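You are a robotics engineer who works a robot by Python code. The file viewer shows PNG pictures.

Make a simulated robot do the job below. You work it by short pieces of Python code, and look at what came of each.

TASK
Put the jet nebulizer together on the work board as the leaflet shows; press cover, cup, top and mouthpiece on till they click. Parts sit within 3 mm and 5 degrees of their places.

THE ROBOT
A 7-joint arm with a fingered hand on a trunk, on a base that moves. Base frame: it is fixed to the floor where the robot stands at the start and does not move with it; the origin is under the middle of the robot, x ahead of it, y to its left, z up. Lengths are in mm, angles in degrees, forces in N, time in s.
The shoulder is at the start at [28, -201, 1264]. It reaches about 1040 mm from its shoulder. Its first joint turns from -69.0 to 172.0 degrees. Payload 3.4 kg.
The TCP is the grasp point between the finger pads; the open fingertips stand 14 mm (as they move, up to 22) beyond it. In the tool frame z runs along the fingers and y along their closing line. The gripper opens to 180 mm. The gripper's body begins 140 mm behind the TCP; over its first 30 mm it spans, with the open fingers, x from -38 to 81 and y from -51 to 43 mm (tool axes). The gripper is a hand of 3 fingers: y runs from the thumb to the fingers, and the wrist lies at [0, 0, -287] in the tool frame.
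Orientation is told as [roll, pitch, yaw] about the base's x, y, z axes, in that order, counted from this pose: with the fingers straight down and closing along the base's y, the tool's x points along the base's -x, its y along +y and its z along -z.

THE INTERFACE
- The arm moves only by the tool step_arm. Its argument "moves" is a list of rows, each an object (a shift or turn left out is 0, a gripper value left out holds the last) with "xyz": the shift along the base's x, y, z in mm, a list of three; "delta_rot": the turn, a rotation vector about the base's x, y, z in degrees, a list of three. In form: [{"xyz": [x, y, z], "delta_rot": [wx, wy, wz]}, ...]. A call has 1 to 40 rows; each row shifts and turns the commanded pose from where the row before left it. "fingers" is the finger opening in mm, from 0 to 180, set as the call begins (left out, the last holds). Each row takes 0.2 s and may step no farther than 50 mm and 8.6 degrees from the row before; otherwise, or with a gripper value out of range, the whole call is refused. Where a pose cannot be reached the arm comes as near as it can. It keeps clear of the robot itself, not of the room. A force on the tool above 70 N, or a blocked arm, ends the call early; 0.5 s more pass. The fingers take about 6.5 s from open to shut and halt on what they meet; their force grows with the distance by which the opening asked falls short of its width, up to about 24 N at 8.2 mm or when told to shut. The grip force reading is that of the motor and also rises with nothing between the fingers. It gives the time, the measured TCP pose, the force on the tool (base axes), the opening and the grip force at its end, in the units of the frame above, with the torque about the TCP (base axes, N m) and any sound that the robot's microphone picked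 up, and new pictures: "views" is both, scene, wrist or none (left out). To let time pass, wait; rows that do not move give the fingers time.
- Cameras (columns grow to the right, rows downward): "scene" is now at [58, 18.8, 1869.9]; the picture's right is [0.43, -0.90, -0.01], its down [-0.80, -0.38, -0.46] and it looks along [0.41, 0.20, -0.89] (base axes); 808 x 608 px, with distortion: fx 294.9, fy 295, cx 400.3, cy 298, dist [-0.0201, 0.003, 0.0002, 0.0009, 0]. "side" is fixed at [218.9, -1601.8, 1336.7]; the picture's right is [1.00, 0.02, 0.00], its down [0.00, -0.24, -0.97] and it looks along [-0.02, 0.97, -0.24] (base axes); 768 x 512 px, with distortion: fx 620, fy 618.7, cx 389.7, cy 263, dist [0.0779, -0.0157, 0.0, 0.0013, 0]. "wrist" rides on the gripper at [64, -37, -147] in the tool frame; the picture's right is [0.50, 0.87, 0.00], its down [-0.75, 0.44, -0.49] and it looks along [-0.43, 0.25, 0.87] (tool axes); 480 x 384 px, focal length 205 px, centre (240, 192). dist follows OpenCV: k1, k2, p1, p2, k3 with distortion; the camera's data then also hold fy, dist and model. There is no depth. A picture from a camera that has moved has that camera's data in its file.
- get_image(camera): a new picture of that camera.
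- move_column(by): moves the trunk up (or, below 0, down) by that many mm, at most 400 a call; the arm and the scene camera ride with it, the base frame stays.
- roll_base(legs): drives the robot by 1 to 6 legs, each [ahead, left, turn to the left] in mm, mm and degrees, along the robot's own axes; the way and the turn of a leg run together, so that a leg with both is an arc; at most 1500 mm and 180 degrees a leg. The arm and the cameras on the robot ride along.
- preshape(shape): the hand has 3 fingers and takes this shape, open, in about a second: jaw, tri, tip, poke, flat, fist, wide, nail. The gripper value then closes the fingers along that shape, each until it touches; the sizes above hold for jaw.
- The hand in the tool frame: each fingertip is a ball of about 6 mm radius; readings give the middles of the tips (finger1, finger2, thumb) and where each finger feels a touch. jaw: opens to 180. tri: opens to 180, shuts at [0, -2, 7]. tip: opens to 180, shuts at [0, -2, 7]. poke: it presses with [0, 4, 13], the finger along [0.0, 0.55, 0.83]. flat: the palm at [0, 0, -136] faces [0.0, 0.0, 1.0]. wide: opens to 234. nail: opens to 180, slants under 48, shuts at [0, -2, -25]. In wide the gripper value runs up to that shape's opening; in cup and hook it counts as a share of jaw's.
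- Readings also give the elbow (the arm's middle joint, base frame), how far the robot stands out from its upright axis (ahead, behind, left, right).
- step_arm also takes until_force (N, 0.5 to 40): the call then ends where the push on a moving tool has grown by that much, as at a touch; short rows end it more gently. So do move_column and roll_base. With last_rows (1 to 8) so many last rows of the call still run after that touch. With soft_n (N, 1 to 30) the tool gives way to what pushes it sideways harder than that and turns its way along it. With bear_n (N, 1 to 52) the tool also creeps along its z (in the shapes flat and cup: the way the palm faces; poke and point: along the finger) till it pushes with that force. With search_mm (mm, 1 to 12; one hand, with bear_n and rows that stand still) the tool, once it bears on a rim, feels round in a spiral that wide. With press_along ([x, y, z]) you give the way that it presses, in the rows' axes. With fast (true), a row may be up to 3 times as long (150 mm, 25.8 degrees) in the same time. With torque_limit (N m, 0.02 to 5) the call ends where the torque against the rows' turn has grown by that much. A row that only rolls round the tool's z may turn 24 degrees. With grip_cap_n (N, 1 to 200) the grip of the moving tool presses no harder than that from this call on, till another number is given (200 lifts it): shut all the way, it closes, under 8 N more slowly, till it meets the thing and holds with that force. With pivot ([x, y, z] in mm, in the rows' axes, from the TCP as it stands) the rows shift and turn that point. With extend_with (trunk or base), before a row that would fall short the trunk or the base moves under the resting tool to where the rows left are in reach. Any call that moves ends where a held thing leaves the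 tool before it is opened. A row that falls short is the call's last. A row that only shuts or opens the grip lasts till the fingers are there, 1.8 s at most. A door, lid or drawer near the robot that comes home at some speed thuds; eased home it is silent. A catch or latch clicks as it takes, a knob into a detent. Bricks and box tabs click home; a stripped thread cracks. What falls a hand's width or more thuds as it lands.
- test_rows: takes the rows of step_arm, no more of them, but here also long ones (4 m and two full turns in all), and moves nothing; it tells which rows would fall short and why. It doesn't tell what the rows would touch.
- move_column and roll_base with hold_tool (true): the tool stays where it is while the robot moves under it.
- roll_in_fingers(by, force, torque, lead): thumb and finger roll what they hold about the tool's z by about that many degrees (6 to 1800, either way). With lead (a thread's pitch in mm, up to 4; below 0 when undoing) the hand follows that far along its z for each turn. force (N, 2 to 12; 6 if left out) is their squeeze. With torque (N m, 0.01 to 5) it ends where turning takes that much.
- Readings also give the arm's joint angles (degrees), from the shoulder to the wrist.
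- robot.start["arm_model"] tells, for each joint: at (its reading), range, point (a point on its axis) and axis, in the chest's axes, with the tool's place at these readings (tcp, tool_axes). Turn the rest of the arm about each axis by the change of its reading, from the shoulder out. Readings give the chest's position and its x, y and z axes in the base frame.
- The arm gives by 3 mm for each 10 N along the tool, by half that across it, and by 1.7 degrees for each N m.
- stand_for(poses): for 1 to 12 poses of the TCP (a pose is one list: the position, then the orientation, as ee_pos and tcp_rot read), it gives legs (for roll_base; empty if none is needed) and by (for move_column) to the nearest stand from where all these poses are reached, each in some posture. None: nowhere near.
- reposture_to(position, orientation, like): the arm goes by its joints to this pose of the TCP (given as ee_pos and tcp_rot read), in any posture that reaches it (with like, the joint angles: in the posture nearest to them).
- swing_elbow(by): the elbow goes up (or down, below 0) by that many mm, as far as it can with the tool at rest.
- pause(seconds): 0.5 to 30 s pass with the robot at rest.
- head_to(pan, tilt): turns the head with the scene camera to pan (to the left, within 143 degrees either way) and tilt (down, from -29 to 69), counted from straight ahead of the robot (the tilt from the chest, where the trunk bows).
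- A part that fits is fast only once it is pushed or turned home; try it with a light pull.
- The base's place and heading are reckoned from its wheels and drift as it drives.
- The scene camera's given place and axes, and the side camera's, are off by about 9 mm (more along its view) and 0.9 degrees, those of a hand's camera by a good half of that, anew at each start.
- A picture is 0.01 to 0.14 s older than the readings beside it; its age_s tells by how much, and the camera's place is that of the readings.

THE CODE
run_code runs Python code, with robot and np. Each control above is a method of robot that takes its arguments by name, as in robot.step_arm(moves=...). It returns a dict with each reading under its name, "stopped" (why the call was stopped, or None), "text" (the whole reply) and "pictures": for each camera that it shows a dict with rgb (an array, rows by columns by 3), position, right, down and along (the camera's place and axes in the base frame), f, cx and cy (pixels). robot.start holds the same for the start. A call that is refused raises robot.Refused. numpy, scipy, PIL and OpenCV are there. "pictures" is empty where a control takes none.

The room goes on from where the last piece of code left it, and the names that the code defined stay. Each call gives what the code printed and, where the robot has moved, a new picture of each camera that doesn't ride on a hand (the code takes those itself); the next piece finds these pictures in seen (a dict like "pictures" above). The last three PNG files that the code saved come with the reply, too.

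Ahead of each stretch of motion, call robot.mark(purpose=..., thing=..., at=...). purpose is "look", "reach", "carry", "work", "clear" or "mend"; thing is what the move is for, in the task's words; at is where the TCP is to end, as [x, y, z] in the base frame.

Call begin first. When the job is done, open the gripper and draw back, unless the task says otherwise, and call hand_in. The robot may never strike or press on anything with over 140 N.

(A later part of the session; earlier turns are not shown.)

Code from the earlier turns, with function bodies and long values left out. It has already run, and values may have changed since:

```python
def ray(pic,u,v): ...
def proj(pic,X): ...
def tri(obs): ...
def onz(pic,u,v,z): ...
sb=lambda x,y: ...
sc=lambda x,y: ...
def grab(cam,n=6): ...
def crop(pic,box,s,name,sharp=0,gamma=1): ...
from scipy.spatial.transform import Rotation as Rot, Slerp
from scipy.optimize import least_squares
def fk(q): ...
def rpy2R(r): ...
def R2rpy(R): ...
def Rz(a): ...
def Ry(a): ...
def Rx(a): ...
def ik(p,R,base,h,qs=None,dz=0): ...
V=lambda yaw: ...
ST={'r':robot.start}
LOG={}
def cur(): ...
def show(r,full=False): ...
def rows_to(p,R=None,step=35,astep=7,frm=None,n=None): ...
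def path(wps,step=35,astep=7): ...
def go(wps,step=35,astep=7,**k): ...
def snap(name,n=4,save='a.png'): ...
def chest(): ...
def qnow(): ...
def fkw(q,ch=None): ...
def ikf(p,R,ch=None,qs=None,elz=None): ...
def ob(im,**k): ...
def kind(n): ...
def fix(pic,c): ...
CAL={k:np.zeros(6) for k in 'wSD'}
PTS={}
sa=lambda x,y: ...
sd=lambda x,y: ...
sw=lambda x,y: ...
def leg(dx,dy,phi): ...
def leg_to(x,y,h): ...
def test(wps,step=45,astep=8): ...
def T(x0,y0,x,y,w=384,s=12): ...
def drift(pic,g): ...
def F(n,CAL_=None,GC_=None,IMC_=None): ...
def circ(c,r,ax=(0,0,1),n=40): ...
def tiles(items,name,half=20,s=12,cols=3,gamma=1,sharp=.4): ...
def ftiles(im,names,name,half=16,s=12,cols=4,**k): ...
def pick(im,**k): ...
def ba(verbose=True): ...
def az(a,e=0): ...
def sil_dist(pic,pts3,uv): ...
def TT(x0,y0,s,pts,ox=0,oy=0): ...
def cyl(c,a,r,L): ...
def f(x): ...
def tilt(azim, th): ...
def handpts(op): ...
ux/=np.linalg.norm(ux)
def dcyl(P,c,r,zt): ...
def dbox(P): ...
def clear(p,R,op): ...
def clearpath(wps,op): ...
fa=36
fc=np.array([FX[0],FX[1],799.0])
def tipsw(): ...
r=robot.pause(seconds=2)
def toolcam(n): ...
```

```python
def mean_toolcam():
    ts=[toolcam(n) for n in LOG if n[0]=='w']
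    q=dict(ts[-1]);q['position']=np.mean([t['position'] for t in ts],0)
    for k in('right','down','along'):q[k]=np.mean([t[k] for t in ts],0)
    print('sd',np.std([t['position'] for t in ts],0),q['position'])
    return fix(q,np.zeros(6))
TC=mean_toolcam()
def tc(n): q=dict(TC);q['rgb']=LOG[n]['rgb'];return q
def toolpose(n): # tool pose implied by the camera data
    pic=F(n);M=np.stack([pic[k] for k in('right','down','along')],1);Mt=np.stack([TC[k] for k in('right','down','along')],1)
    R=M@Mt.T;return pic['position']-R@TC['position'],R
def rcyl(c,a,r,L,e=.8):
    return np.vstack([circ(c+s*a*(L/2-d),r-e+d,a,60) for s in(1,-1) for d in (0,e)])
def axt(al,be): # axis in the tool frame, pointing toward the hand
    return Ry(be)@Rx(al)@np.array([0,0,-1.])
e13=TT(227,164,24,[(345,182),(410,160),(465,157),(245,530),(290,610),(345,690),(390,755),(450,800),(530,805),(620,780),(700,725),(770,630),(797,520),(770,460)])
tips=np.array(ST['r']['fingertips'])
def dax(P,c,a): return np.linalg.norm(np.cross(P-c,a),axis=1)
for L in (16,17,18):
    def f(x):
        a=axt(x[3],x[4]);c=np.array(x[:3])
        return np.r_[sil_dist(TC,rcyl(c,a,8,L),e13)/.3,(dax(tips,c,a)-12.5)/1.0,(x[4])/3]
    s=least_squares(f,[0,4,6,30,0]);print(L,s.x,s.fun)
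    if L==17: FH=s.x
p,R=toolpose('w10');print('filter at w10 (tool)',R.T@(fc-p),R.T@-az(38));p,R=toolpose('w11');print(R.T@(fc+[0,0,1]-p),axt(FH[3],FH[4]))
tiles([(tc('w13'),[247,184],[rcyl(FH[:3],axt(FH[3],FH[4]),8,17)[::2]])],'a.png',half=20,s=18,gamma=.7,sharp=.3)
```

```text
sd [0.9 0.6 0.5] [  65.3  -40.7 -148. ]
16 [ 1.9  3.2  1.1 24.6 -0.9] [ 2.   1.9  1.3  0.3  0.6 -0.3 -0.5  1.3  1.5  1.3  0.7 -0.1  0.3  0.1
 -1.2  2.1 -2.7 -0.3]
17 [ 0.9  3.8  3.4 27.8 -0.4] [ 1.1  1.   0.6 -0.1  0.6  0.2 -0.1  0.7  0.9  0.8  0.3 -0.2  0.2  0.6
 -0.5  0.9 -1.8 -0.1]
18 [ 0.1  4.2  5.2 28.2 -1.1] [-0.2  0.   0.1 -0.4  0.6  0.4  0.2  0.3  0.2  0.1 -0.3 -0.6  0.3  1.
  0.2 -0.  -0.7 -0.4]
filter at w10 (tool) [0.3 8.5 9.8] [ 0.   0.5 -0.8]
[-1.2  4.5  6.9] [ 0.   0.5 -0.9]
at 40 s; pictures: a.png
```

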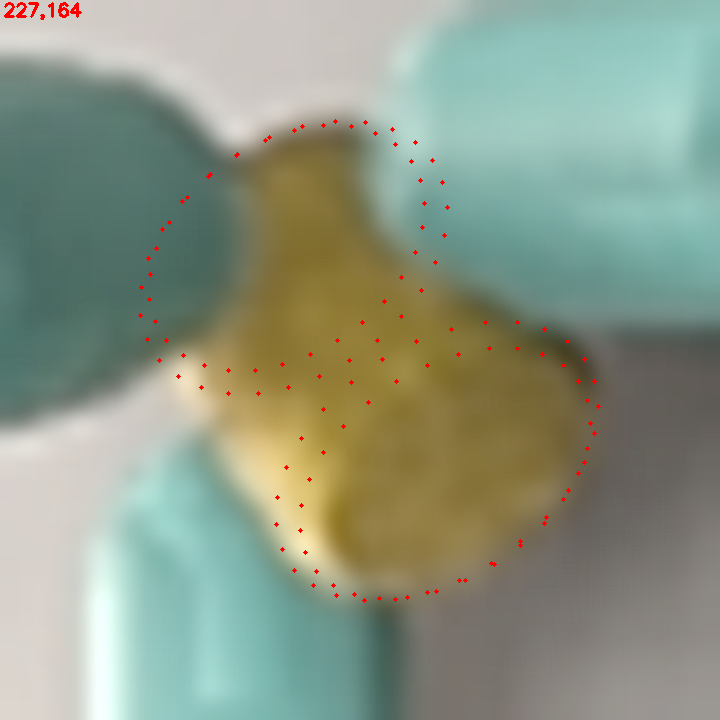

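```python
FH=s.x.copy();fa_t=axt(FH[3],FH[4]);fb_t=FH[:3]-9*fa_t
psi=65;Rs=tilt(psi+90,18)@V(psi);print(Rs@fa_t)
spot=PTS['collar']+39*ux;spot[2]=867
ps=spot-Rs@fb_t;print(ps)
p,R=cur()
Rm=Slerp([0,1],Rot.from_matrix([R,Rs]))
wp=[(p+[0,0,25],R,13),([675,-25,900],Rm(.55).as_matrix()),(ps+[0,0,25],Rs)]
print(clearpath(wp,16))
robot.mark(purpose='mend',thing='filter',at=ps.tolist())
if test(wp+[(ps,Rs)]):
    go(wp,step=30,astep=6)
    snap('w14',save='b.png');LOG['D14']=grab('side',4)
    tiles([(tc(n),[247,184],[rcyl(FH[:3],fa_t,8,18)[::3]]) for n in('w13','w14')],'a.png',half=20,s=15,gamma=.8,sharp=.3)
```

```text
[-0.2  0.1  1. ]
[572.8  84.5 879.5]
{'mat': 16.2, 'comp': 20.2, 'topdisc': 62.5, 'topout': 62.3, 'baffle': 56.2, 'fryer': 203.5, 'fryhandle': 163.0}
would fall short: row 3, 4, 5, 6, 7, 8, 9, 10, 11, 12, 13, 14, 15 (row 3: the arm would meet the robot's body; short by 10.0 mm and 7.0 degrees; another posture of the arm reaches the last pose; with extend_with the robot looks for a place from which the rows are in reach)
at 40 s; pictures: scene, side
```

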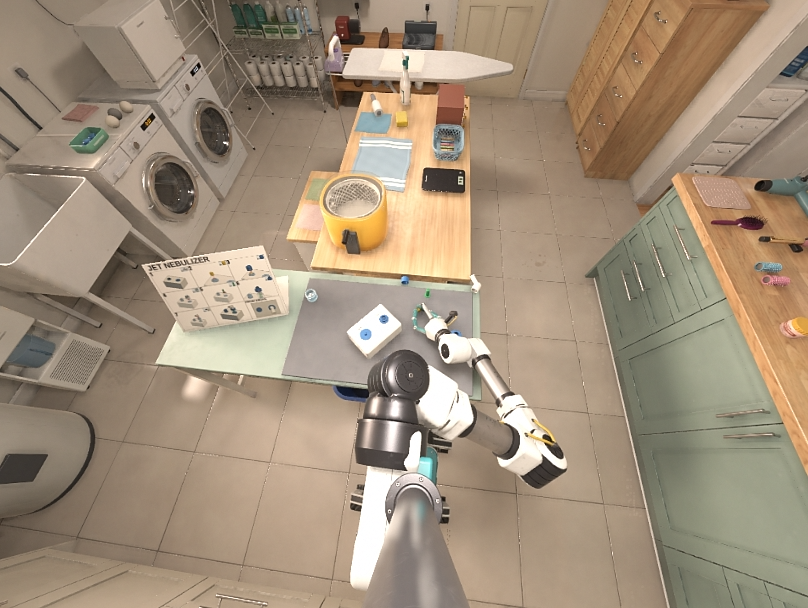

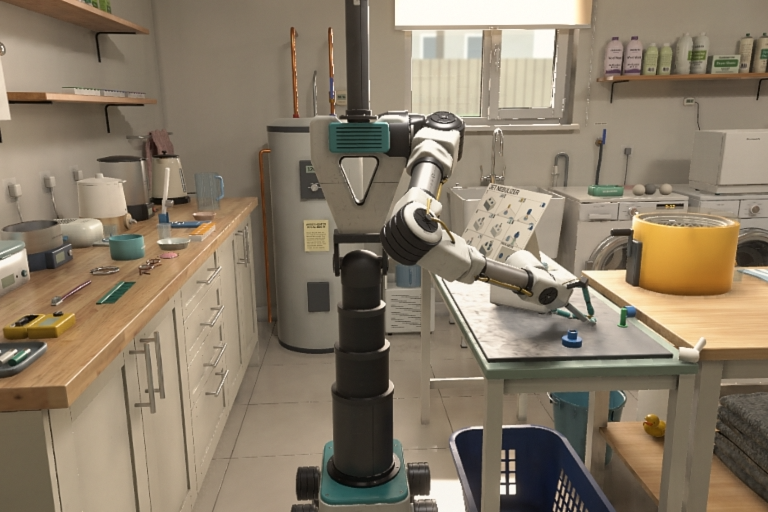

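```python
for nm,wp in {'a':[(p+[-2,-2,25],R,13),([672,-35,895],tilt(fa,30)@V(95)),(ps+[0,0,25],Rs)],
 'b':[(p+[0,0,12],R,13),([690,-45,860],tilt(fa,25)@V(120)),([660,-10,905],V(90)),(ps+[0,0,25],Rs)],
 'c':[(p+[0,0,8],R,13),([695,-55,835],tilt(fa,25)@V(126)),([660,-10,905],V(90)),(ps+[0,0,25],Rs)]}.items():
    print(nm,clearpath(wp,16));test(wp+[(ps,Rs)],30,6)
```

```text
a {'mat': 16.2, 'comp': 17.0, 'topdisc': 61.5, 'topout': 61.3, 'baffle': 57.0, 'fryer': 203.5, 'fryhandle': 163.0}
would fall short: row 3, 4, 5, 6, 7, 8, 9, 10, 11, 12, 13, 14, 15, 16, 17, 18 (row 3: the arm would meet the robot's body; short by 9.0 mm and 5.0 degrees; another posture of the arm reaches the last pose; with extend_with the robot looks for a place from which the rows are in reach)
b {'mat': 15.7, 'comp': 20.2, 'topdisc': 62.2, 'topout': 62.1, 'baffle': 56.2, 'fryer': 203.5, 'fryhandle': 163.0}
every row is in reach
c {'mat': 11.7, 'comp': 20.2, 'topdisc': 59.7, 'topout': 60.0, 'baffle': 56.1, 'fryer': 203.5, 'fryhandle': 163.0}
every row is in reach
at 40 s; pictures: scene, side
```

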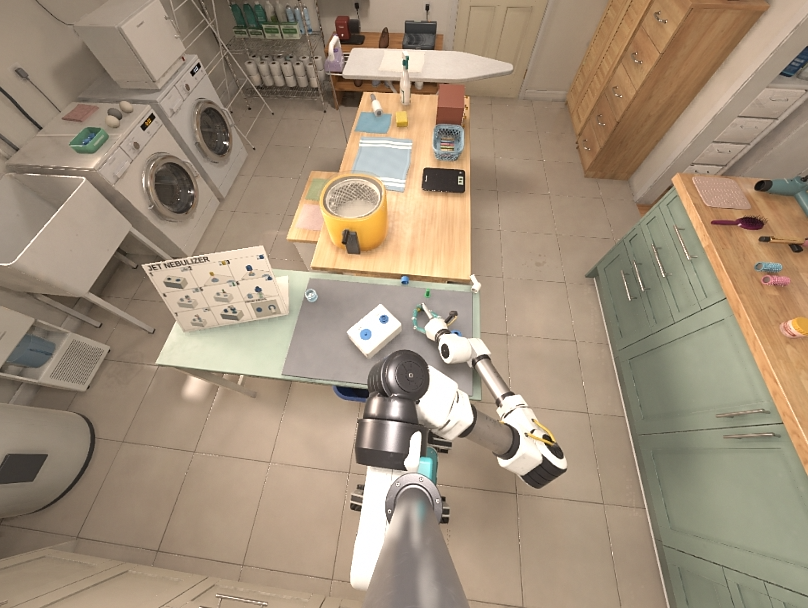

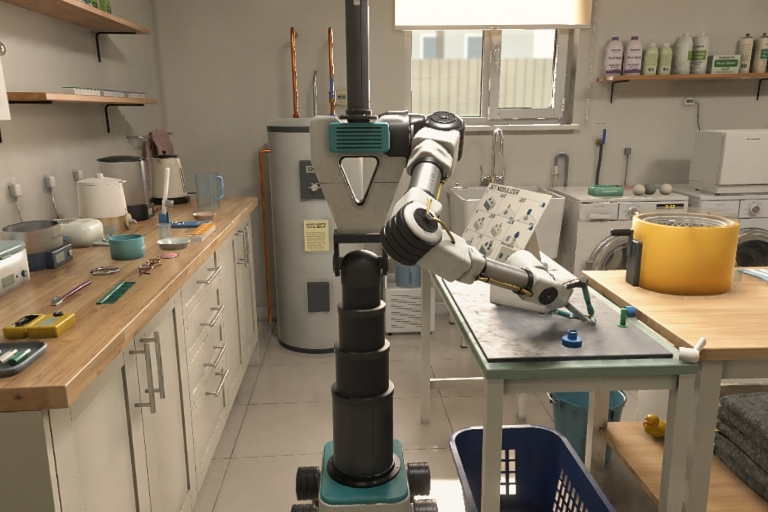

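```python
wp=[(p+[0,0,8],R,13),([695,-55,840],tilt(fa,25)@V(124)),([664,-14,905],V(90)),(ps+[0,0,25],Rs)]
if test(wp+[(ps,Rs)],30,6):
    go(wp,step=30,astep=6)
    snap('w14',save='b.png');LOG['D14']=grab('side',4)
    tiles([(tc(n),[247,184],[rcyl(FH[:3],fa_t,8,18)[::3]]) for n in('w13','w14')],'a.png',half=20,s=15,gamma=.8,sharp=.3)
```

```text
every row is in reach
time_s: 45.0 | ee_pos: [573.5, 85.5, 902.8] | tcp_rot: [18.0, 0.0, 65.2] | ft_force: [-0.6, 0.4, 0.9] | torque: [0.0, 0.01, 0.03] | finger_gap: 14.8 | finger_force: 6.4 | fingertips: [[11.7, 5.8, 6.2], [-12.4, 4.8, 5.0], [-0.7, -9.0, 6.3]] | touch: [[7.0, 6.7, 7.6], [-7.9, 4.8, 5.4], [0.2, -4.5, 7.8]] | joint angles: [-50.8, 32.1, 70.9, 120.3, -97.9, 105.7, 98.3] | elbow: [554.6, -276.8, 1066.3] | joints allow a turn about the tool's z of: [70.0, -270.0]
at 45 s; pictures: scene, side, b.png, a.png
```

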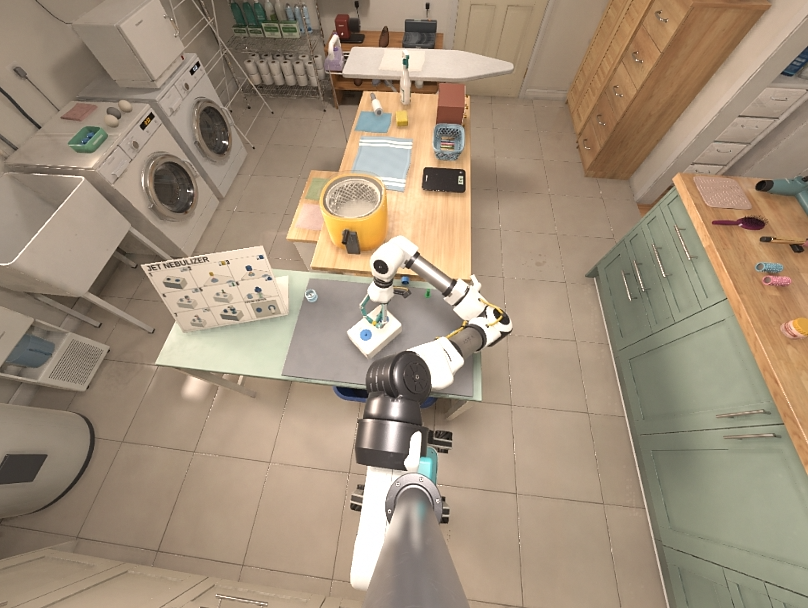

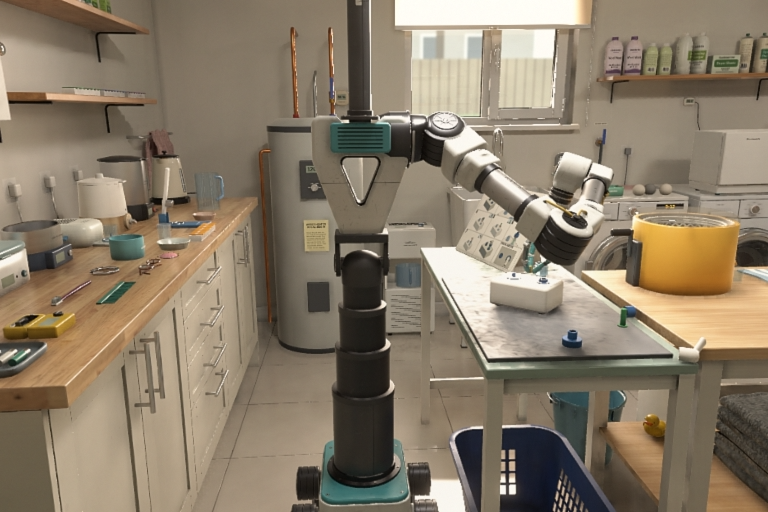

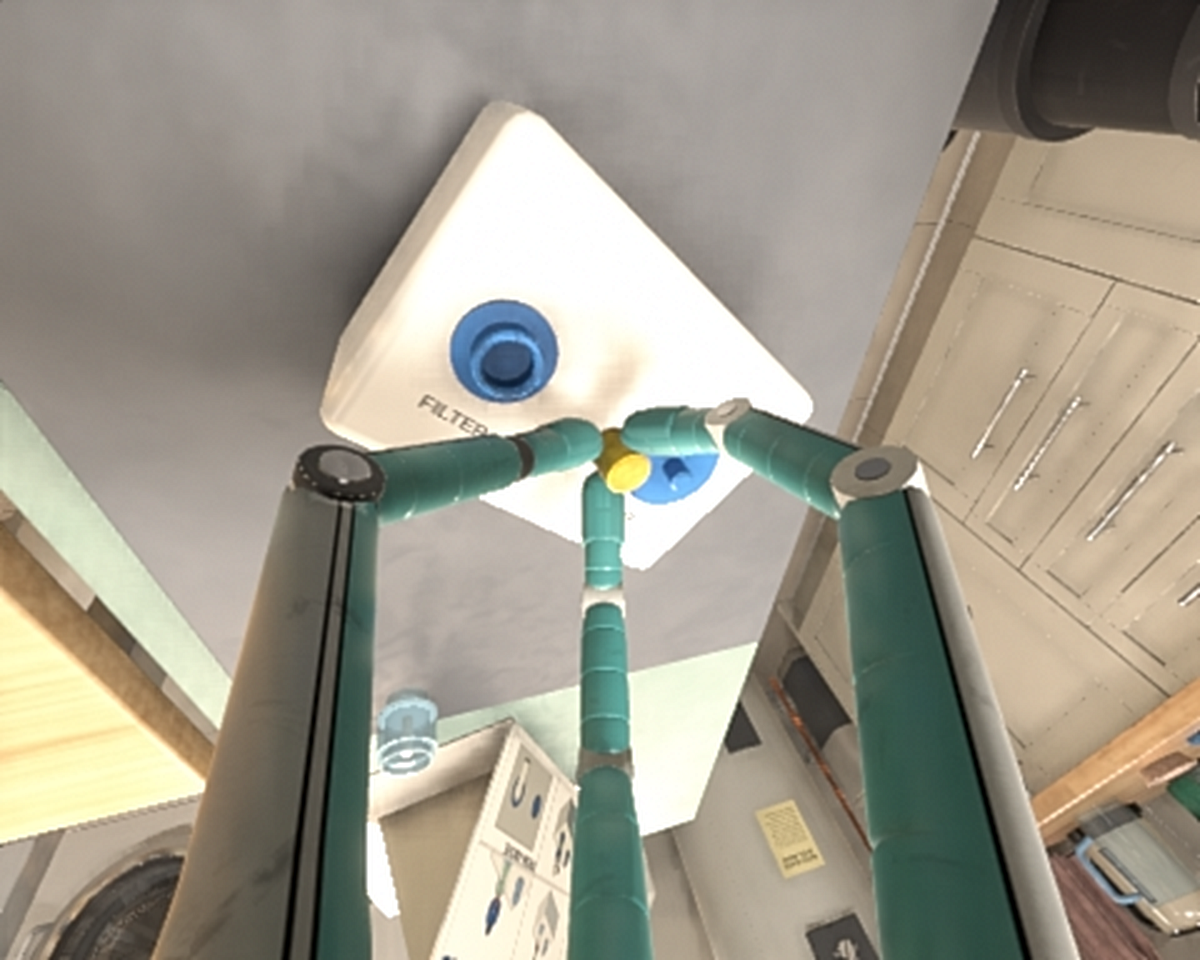

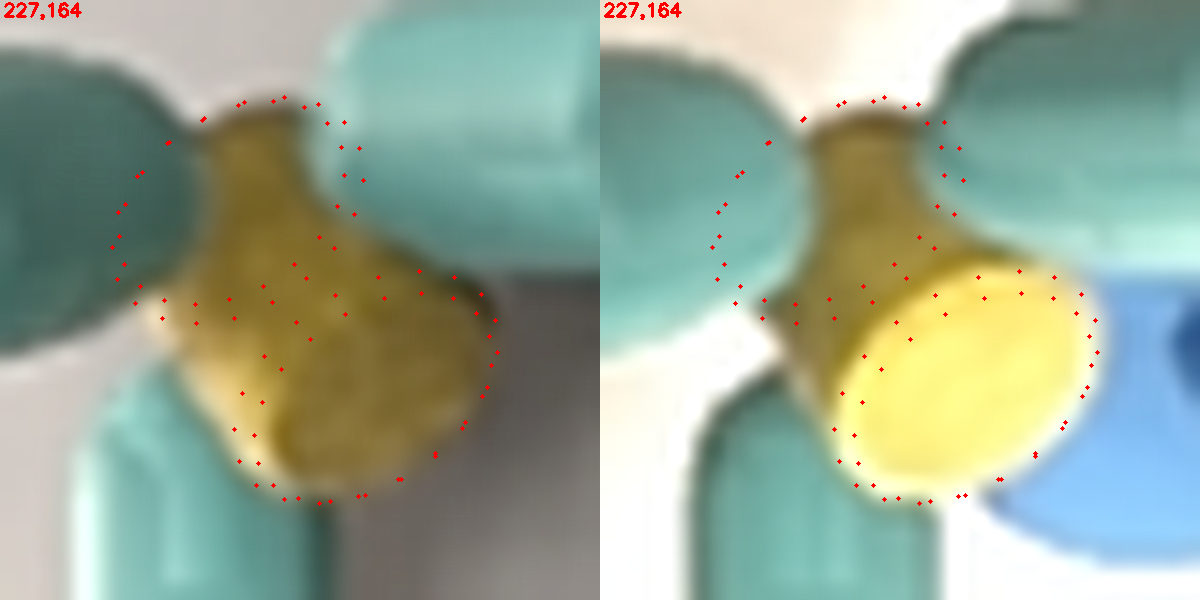

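```python
go([(ps+[0,0,7],Rs,9),(ps+[0,0,-4],Rs,1.5)],until_force=2)
snap('w15',save=None);LOG['D15']=grab('side',4)
print(tipsw())
tiles([(F('w15'),[247,184]),(F('D15'),spot+[0,0,10],[tipsw()])],'a.png',half=25,s=14)
```

```text
time_s: 47.5 | ee_pos: [573.0, 85.0, 881.6] | tcp_rot: [18.2, 0.1, 64.6] | ft_force: [0.7, -0.8, 1.3] | torque: [0.01, 0.03, -0.01] | finger_gap: 16.5 | finger_force: 9.6 | fingertips: [[12.3, 5.1, 5.5], [-12.4, 4.8, 5.0], [-0.4, -7.9, 5.6]] | touch: [[7.7, 6.1, 6.3], [-8.5, 5.2, 5.8], [0.2, -3.7, 7.0]] | joint angles: [-50.6, 30.5, 68.5, 119.3, -100.1, 103.6, 96.6] | elbow: [546.6, -282.8, 1057.8] | joints allow a turn about the tool's z of: [80.0, -270.0] | stopped in row 9: the force on the tool changed by as much as was asked; the commanded pose now lies on the row's line, as far along as the tool got
[[561.8  76.7 878. ]
 [572.8  98.8 878.3]
 [578.4  82.9 873.8]]
at 48 s; pictures: scene, side, a.png
```

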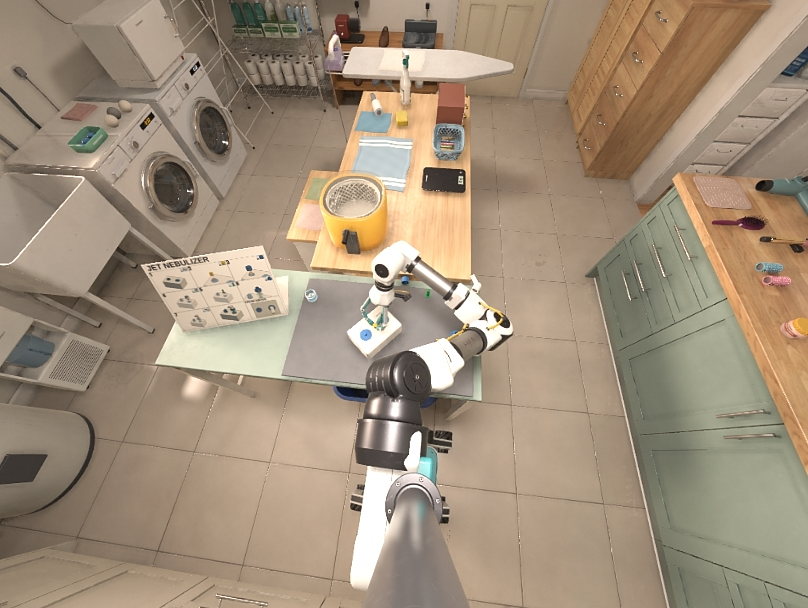

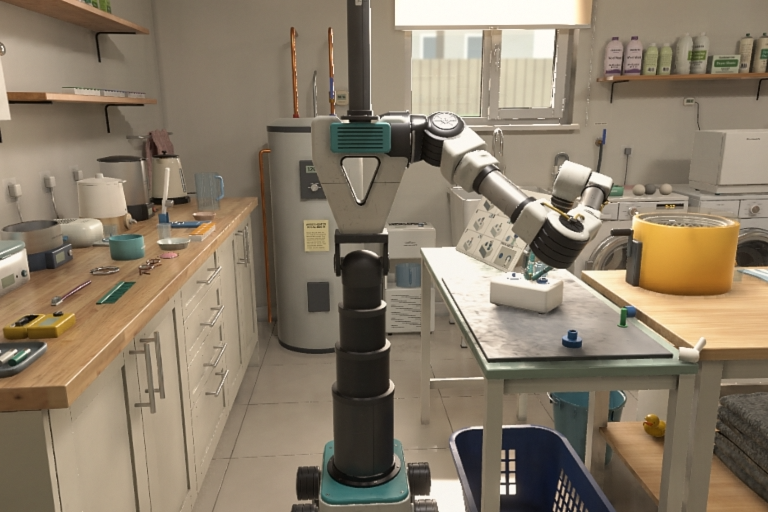

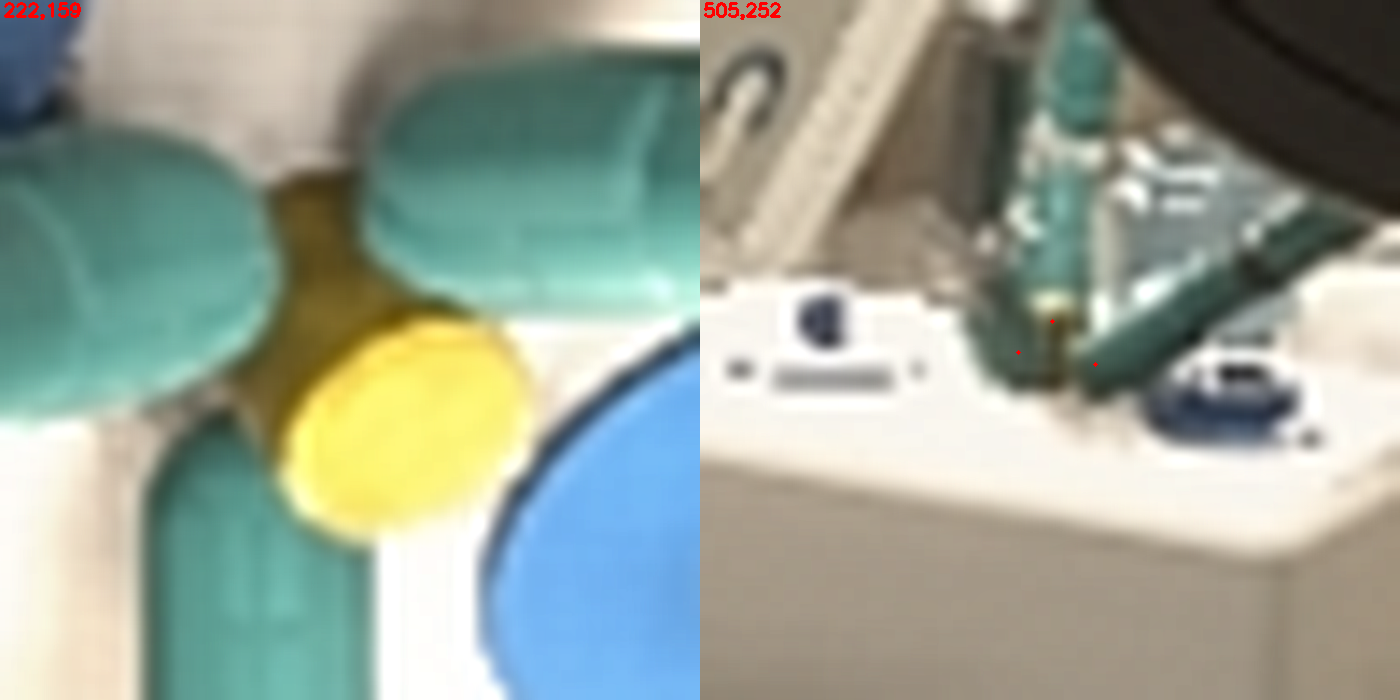

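```python
r=robot.step_arm(moves=[{'xyz':[0,0,-1]}]*5,until_force=3);show(r)
snap('w15',save=None);LOG['D15']=grab('side',4)
print(tipsw())
tiles([(F('w15'),[247,184]),(F('D15'),spot+[0,0,10],[tipsw()])],'a.png',half=25,s=14)
```

```text
time_s: 48.9 | ee_pos: [573.2, 85.4, 881.6] | tcp_rot: [18.2, 0.1, 64.6] | ft_force: [1.0, -0.9, 0.8] | torque: [-0.02, 0.02, -0.01] | finger_gap: 15.3 | finger_force: 9.6 | fingertips: [[11.9, 5.9, 6.6], [-10.8, 4.8, 5.7], [-0.4, -7.9, 5.6]] | touch: [[6.8, 5.7, 7.5], [-8.5, 4.6, 6.2], [0.5, -3.9, 6.2]] | joint angles: [-50.6, 30.6, 68.4, 119.2, -100.1, 103.6, 96.7] | elbow: [546.6, -281.7, 1057.9] | joints allow a turn about the tool's z of: [80.0, -270.0] | stopped in row 4: the force on the tool changed by as much as was asked; the commanded pose now lies on the row's line, as far along as the tool got
[[561.2  77.9 877.2]
 [572.1  97.9 877.7]
 [578.6  83.3 873.8]]
at 49 s; pictures: scene, side, a.png
```

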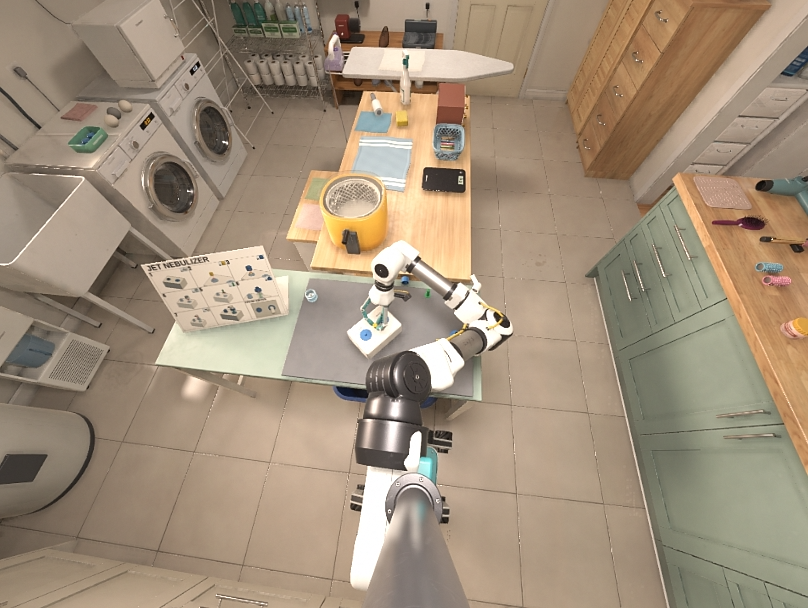

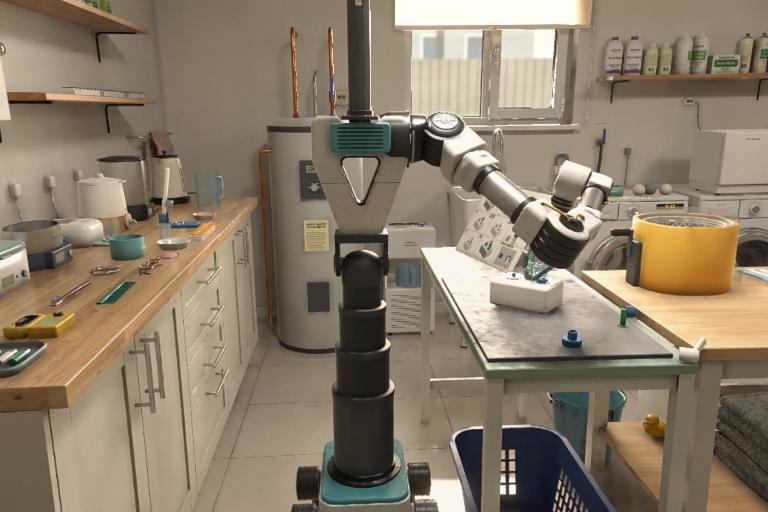

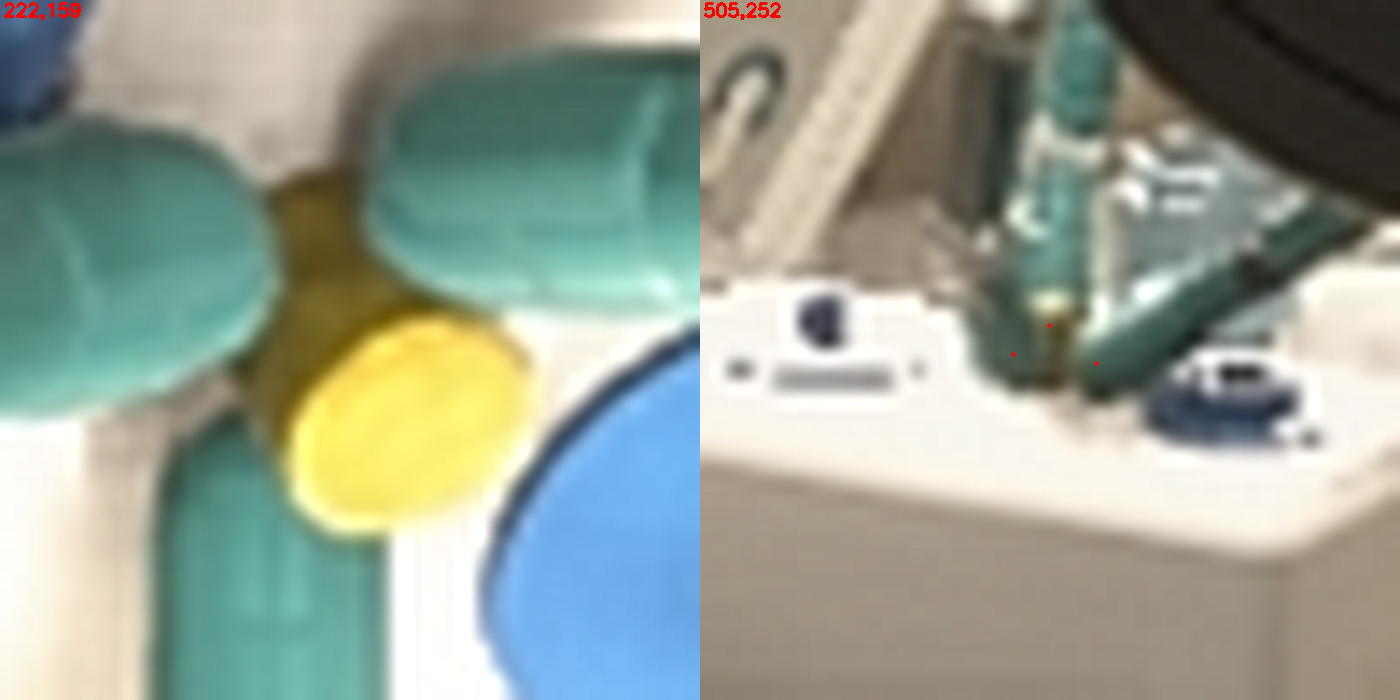

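```python
p,R=cur();fcw=p+R@FH[:3];print(fcw)
rows=[{'xyz':[0,0,.7]}]+rows_to([fcw[0]+.7,fcw[1]-.3,887.5],V(64.6),frm=(p+[0,0,.7],R),n=5)
print(robot.test_rows(moves=rows)['text'].split('\n')[0])
r=robot.step_arm(moves=rows,fingers=31);show(r)
snap('w16',save='b.png');LOG['D16']=grab('side',4)
p,R=cur()
tiles([(tc('w16'),[243,178],[[[0,0,p[2]-885]],circ([0,0,p[2]-885],8),circ([0,0,p[2]-867],8),np.array(ST['r']['fingertips'])]),(F('D16'),spot+[0,0,10],[tipsw()])],'a.png',half=30,s=12)
```

```text
[568.1  87.7 878. ]
every row is in reach
time_s: 51.6 | ee_pos: [567.2, 89.4, 889.0] | tcp_rot: [-0.1, -0.3, 65.1] | ft_force: [-4.7, 3.1, 1.6] | torque: [0.0, -0.02, 0.05] | finger_gap: 32.8 | finger_force: 0.0 | fingertips: [[19.3, 10.1, 7.3], [-18.8, 11.1, 7.3], [0.6, -26.2, 8.6]] | touch: [-, -, [4.3, -31.3, 11.0]] | joint angles: [-52.3, 38.1, 64.6, 131.8, -112.5, 107.0, 112.3] | elbow: [585.7, -259.0, 1085.1] | joints allow a turn about the tool's z of: [60.0, -290.0]
at 52 s; pictures: scene, side, b.png, a.png
```

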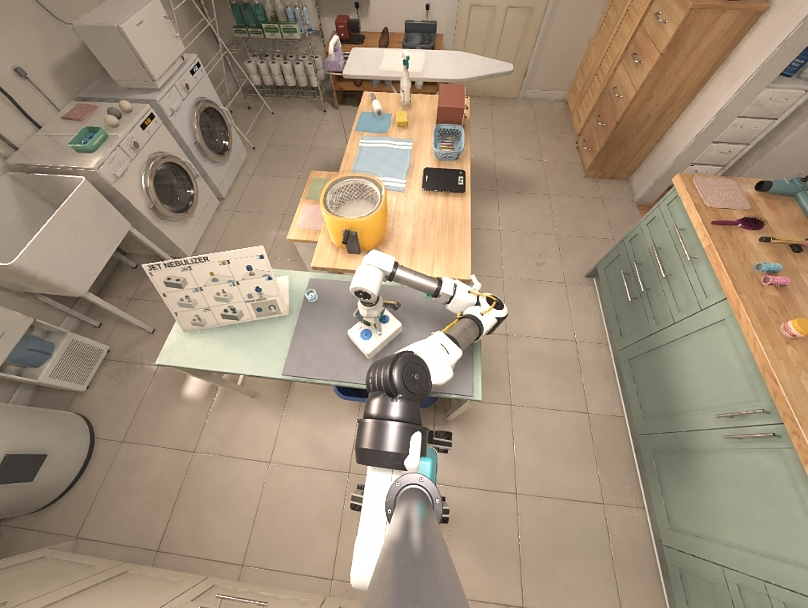

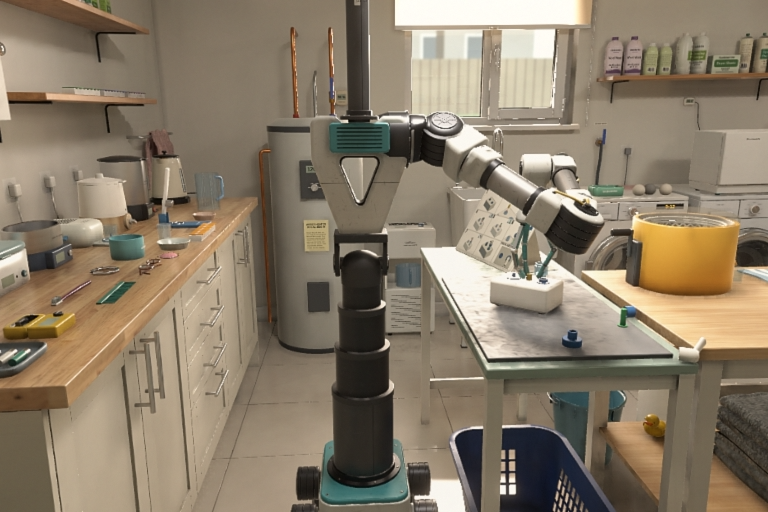

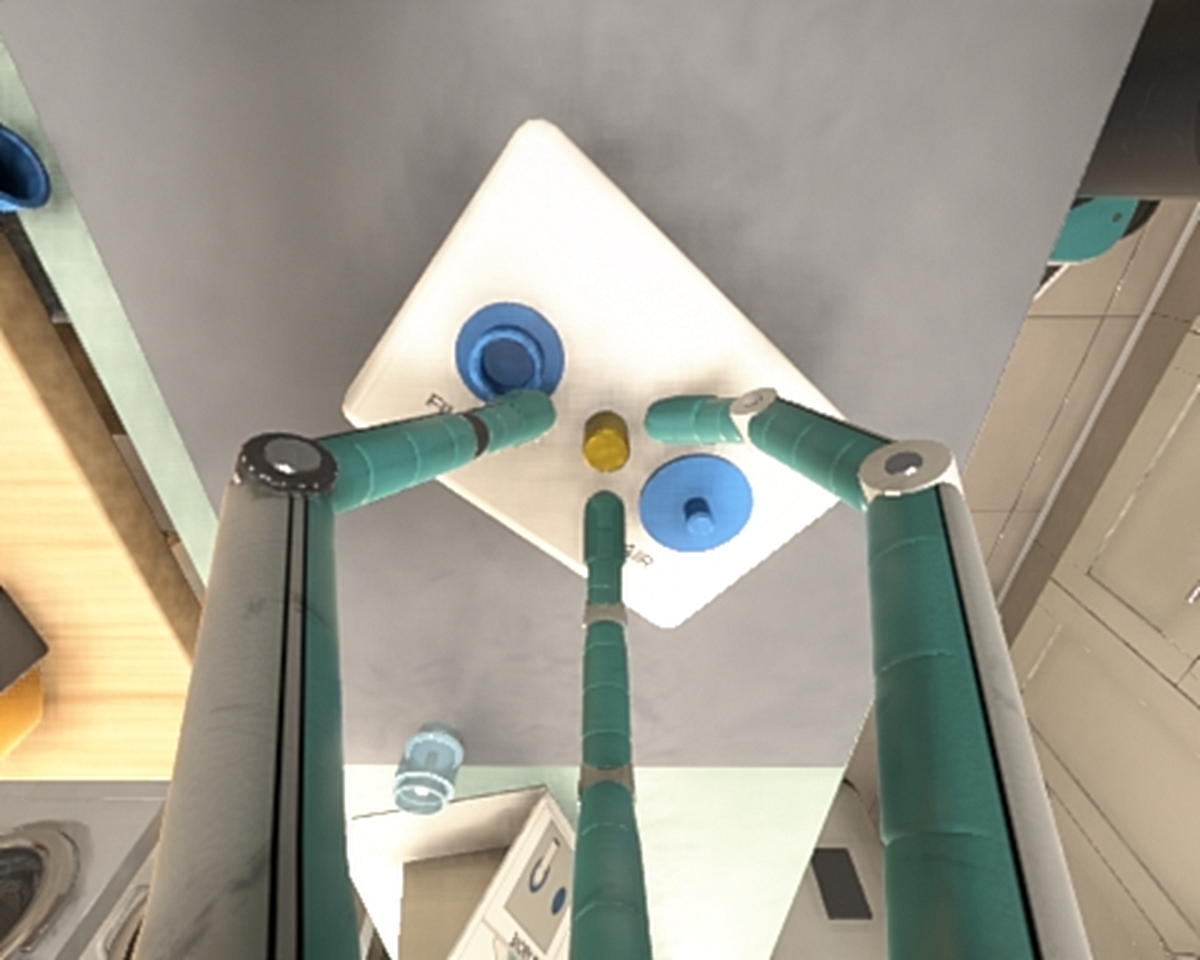

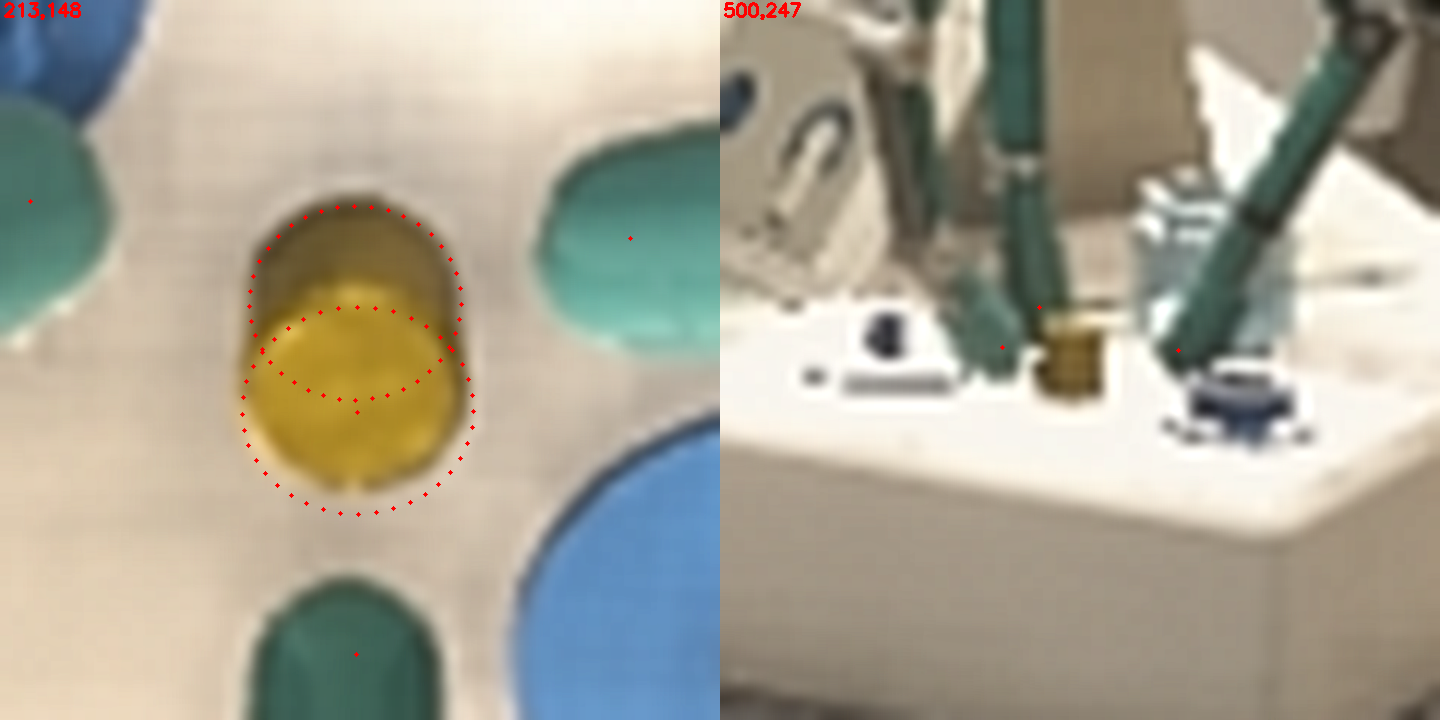

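```python
r=robot.step_arm(moves=[{},{},{'xyz':[0,0,-.3]}],fingers=23,grip_cap_n=10);show(r)
snap('w17',save=None)
p,R=cur()
tiles([(tc('w17'),[243,178],[[[0,0,p[2]-885]],circ([0,0,p[2]-885],8),circ([0,0,p[2]-867],8),np.array(ST['r']['fingertips'])])],'a.png',half=30,s=12)
PTS['spig']=onz(F('w17'),700/2.5,522/2.5,881)
ftiles('w17',['collar','spig'],'b.png',half=26,s=14)
ftiles('w14',['collar','spig'],'c.png',half=26,s=14)
```

```text
time_s: 52.9 | ee_pos: [569.2, 86.9, 886.2] | tcp_rot: [-0.3, -0.2, 64.9] | ft_force: [0.2, 0.0, 0.4] | torque: [-0.01, -0.01, -0.02] | finger_gap: 23.4 | finger_force: 0.0 | fingertips: [[15.2, 9.0, 7.1], [-15.4, 8.6, 7.0], [0.1, -18.1, 7.0]] | joint angles: [-52.4, 38.0, 64.4, 132.0, -112.9, 107.0, 112.4] | elbow: [581.8, -257.5, 1085.4] | joints allow a turn about the tool's z of: [60.0, -290.0]
at 53 s; pictures: scene, side, a.png, b.png, c.png
```

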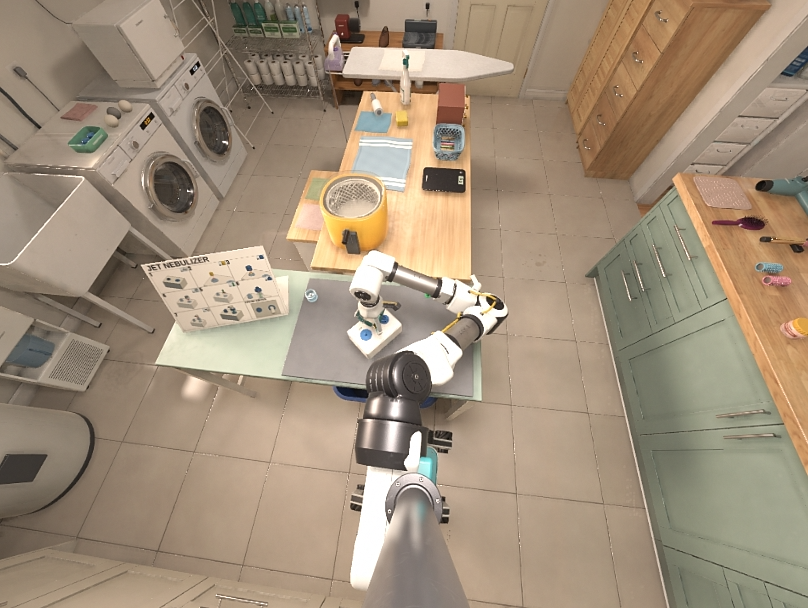

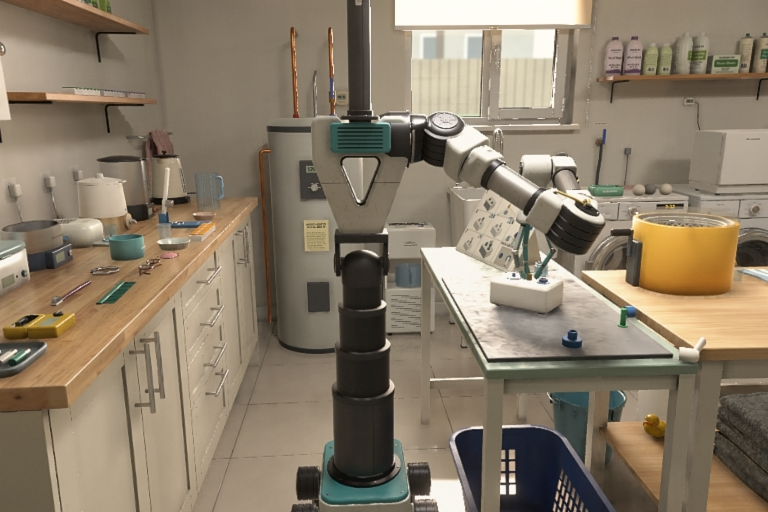

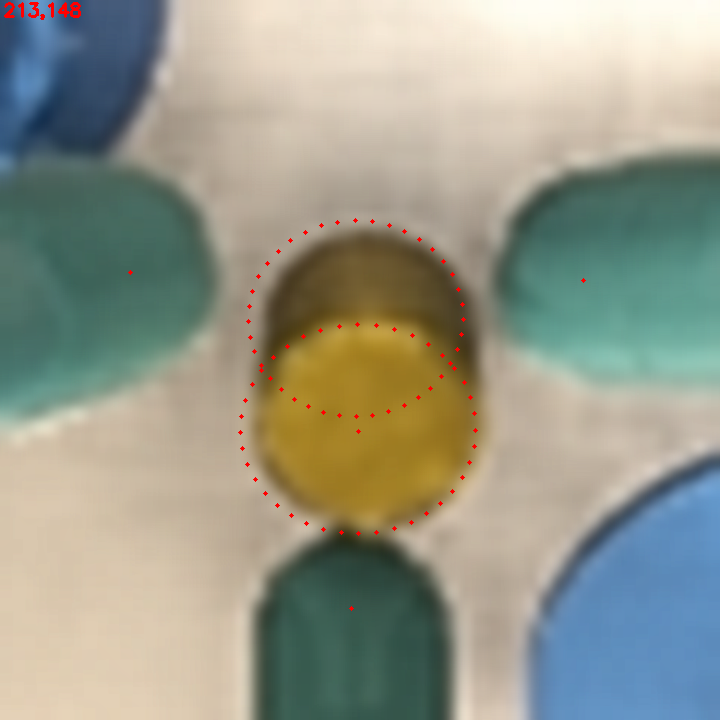

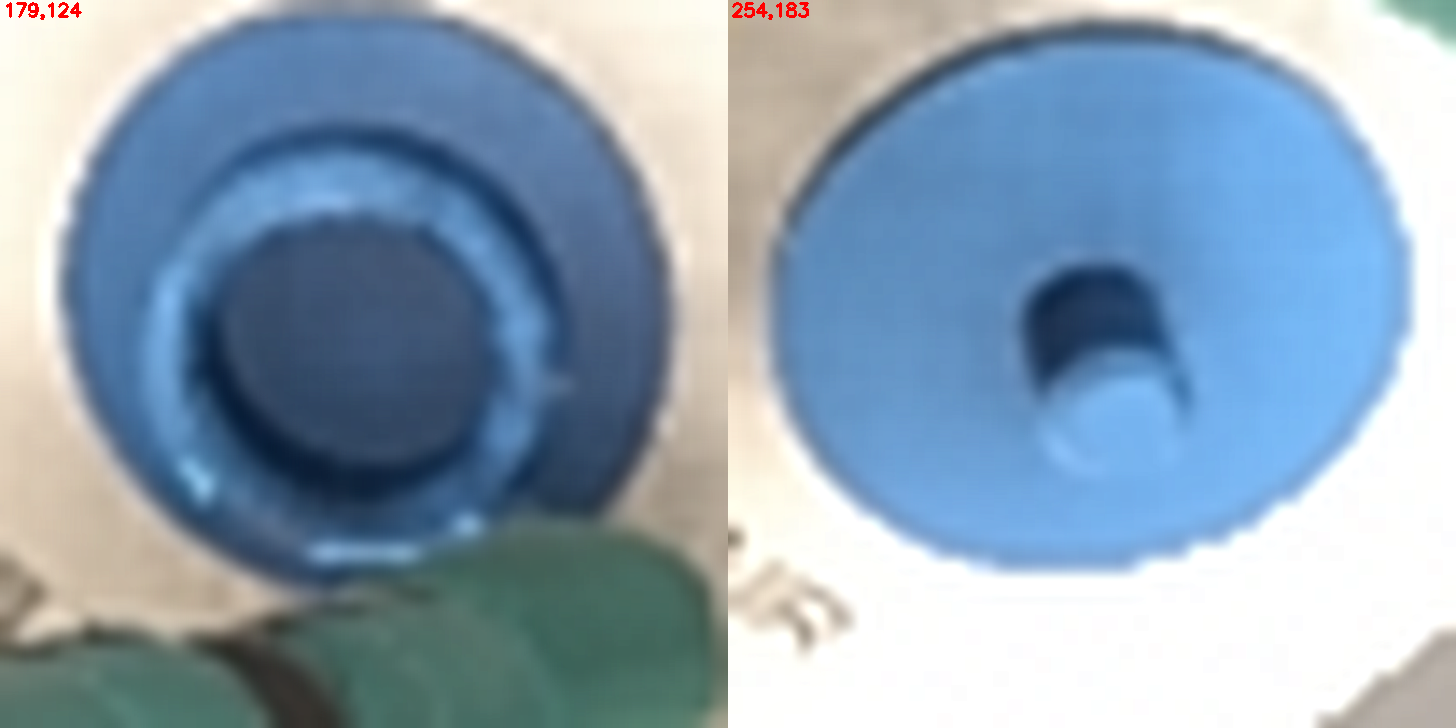

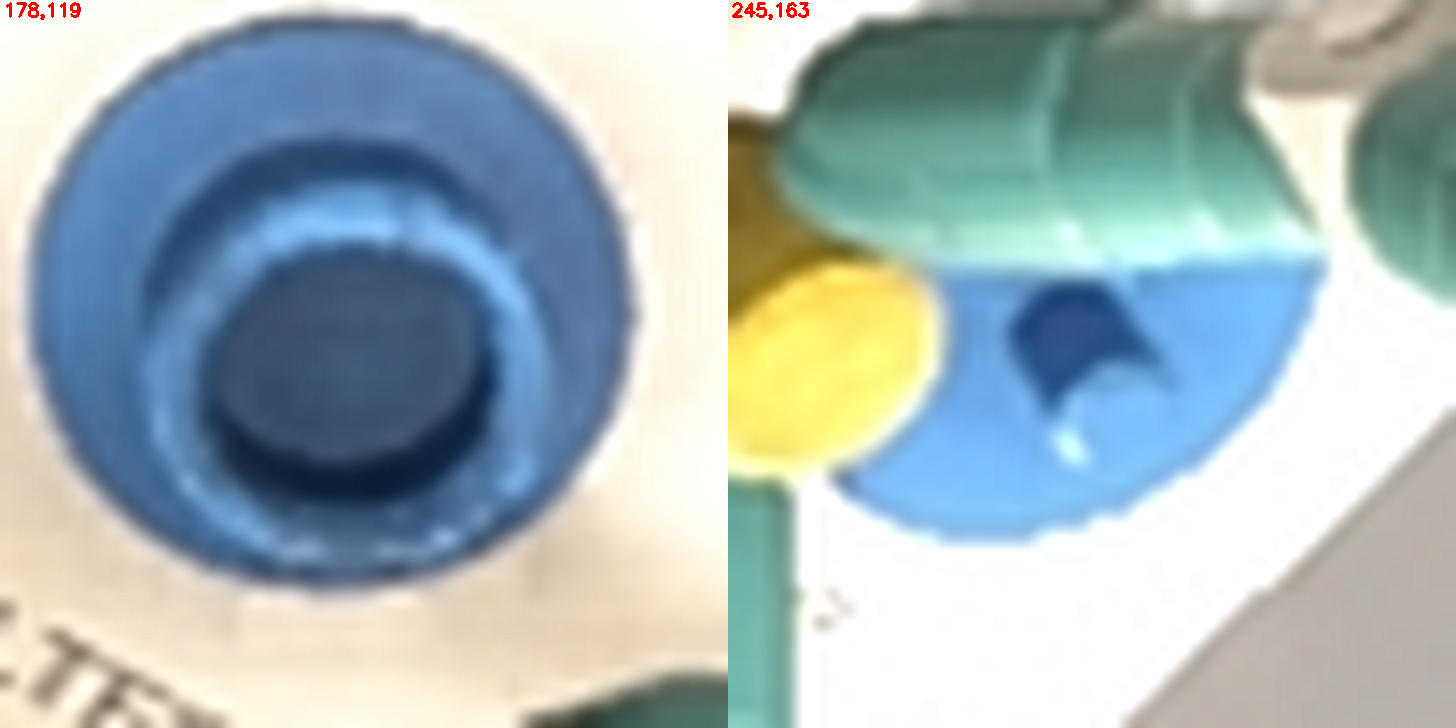

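```python
pick('w17',collar=(345,357),spig=(1114,414));pick('w14',collar=(348,378),spig=(1114,417))
r=robot.step_arm(moves=[{'xyz':[-1.0,.5,1.0]},{},{},{},{},{}],fingers=13,grip_cap_n=10);show(r)
snap('w18',n=8,save=None)
p,R=cur()
tiles([(tc('w18'),[243,178],[[[0,0,p[2]-885]],circ([0,0,p[2]-885],8),circ([0,0,p[2]-867],8),np.array(ST['r']['fingertips'])])],'a.png',half=20,s=22,gamma=.8)
```

```text
time_s: 54.2 | ee_pos: [568.3, 88.4, 886.7] | tcp_rot: [-0.3, -0.2, 64.9] | ft_force: [0.0, 0.5, 0.3] | mean force: [0.05, 0.01, -0.11] | torque: [-0.02, -0.04, -0.02] | finger_gap: 15.6 | finger_force: 8.9 | fingertips: [[10.3, 5.6, 6.7], [-11.3, 6.4, 5.8], [-0.1, -11.8, 6.7]] | touch: [[6.6, 4.9, 5.9], [-7.4, 3.8, 6.4], [-0.3, -7.9, 5.8]] | joint angles: [-52.3, 38.1, 64.4, 132.1, -112.8, 107.1, 112.7] | elbow: [584.1, -257.5, 1083.2] | joints allow a turn about the tool's z of: [60.0, -290.0]
at 54 s; pictures: scene, side, a.png
```

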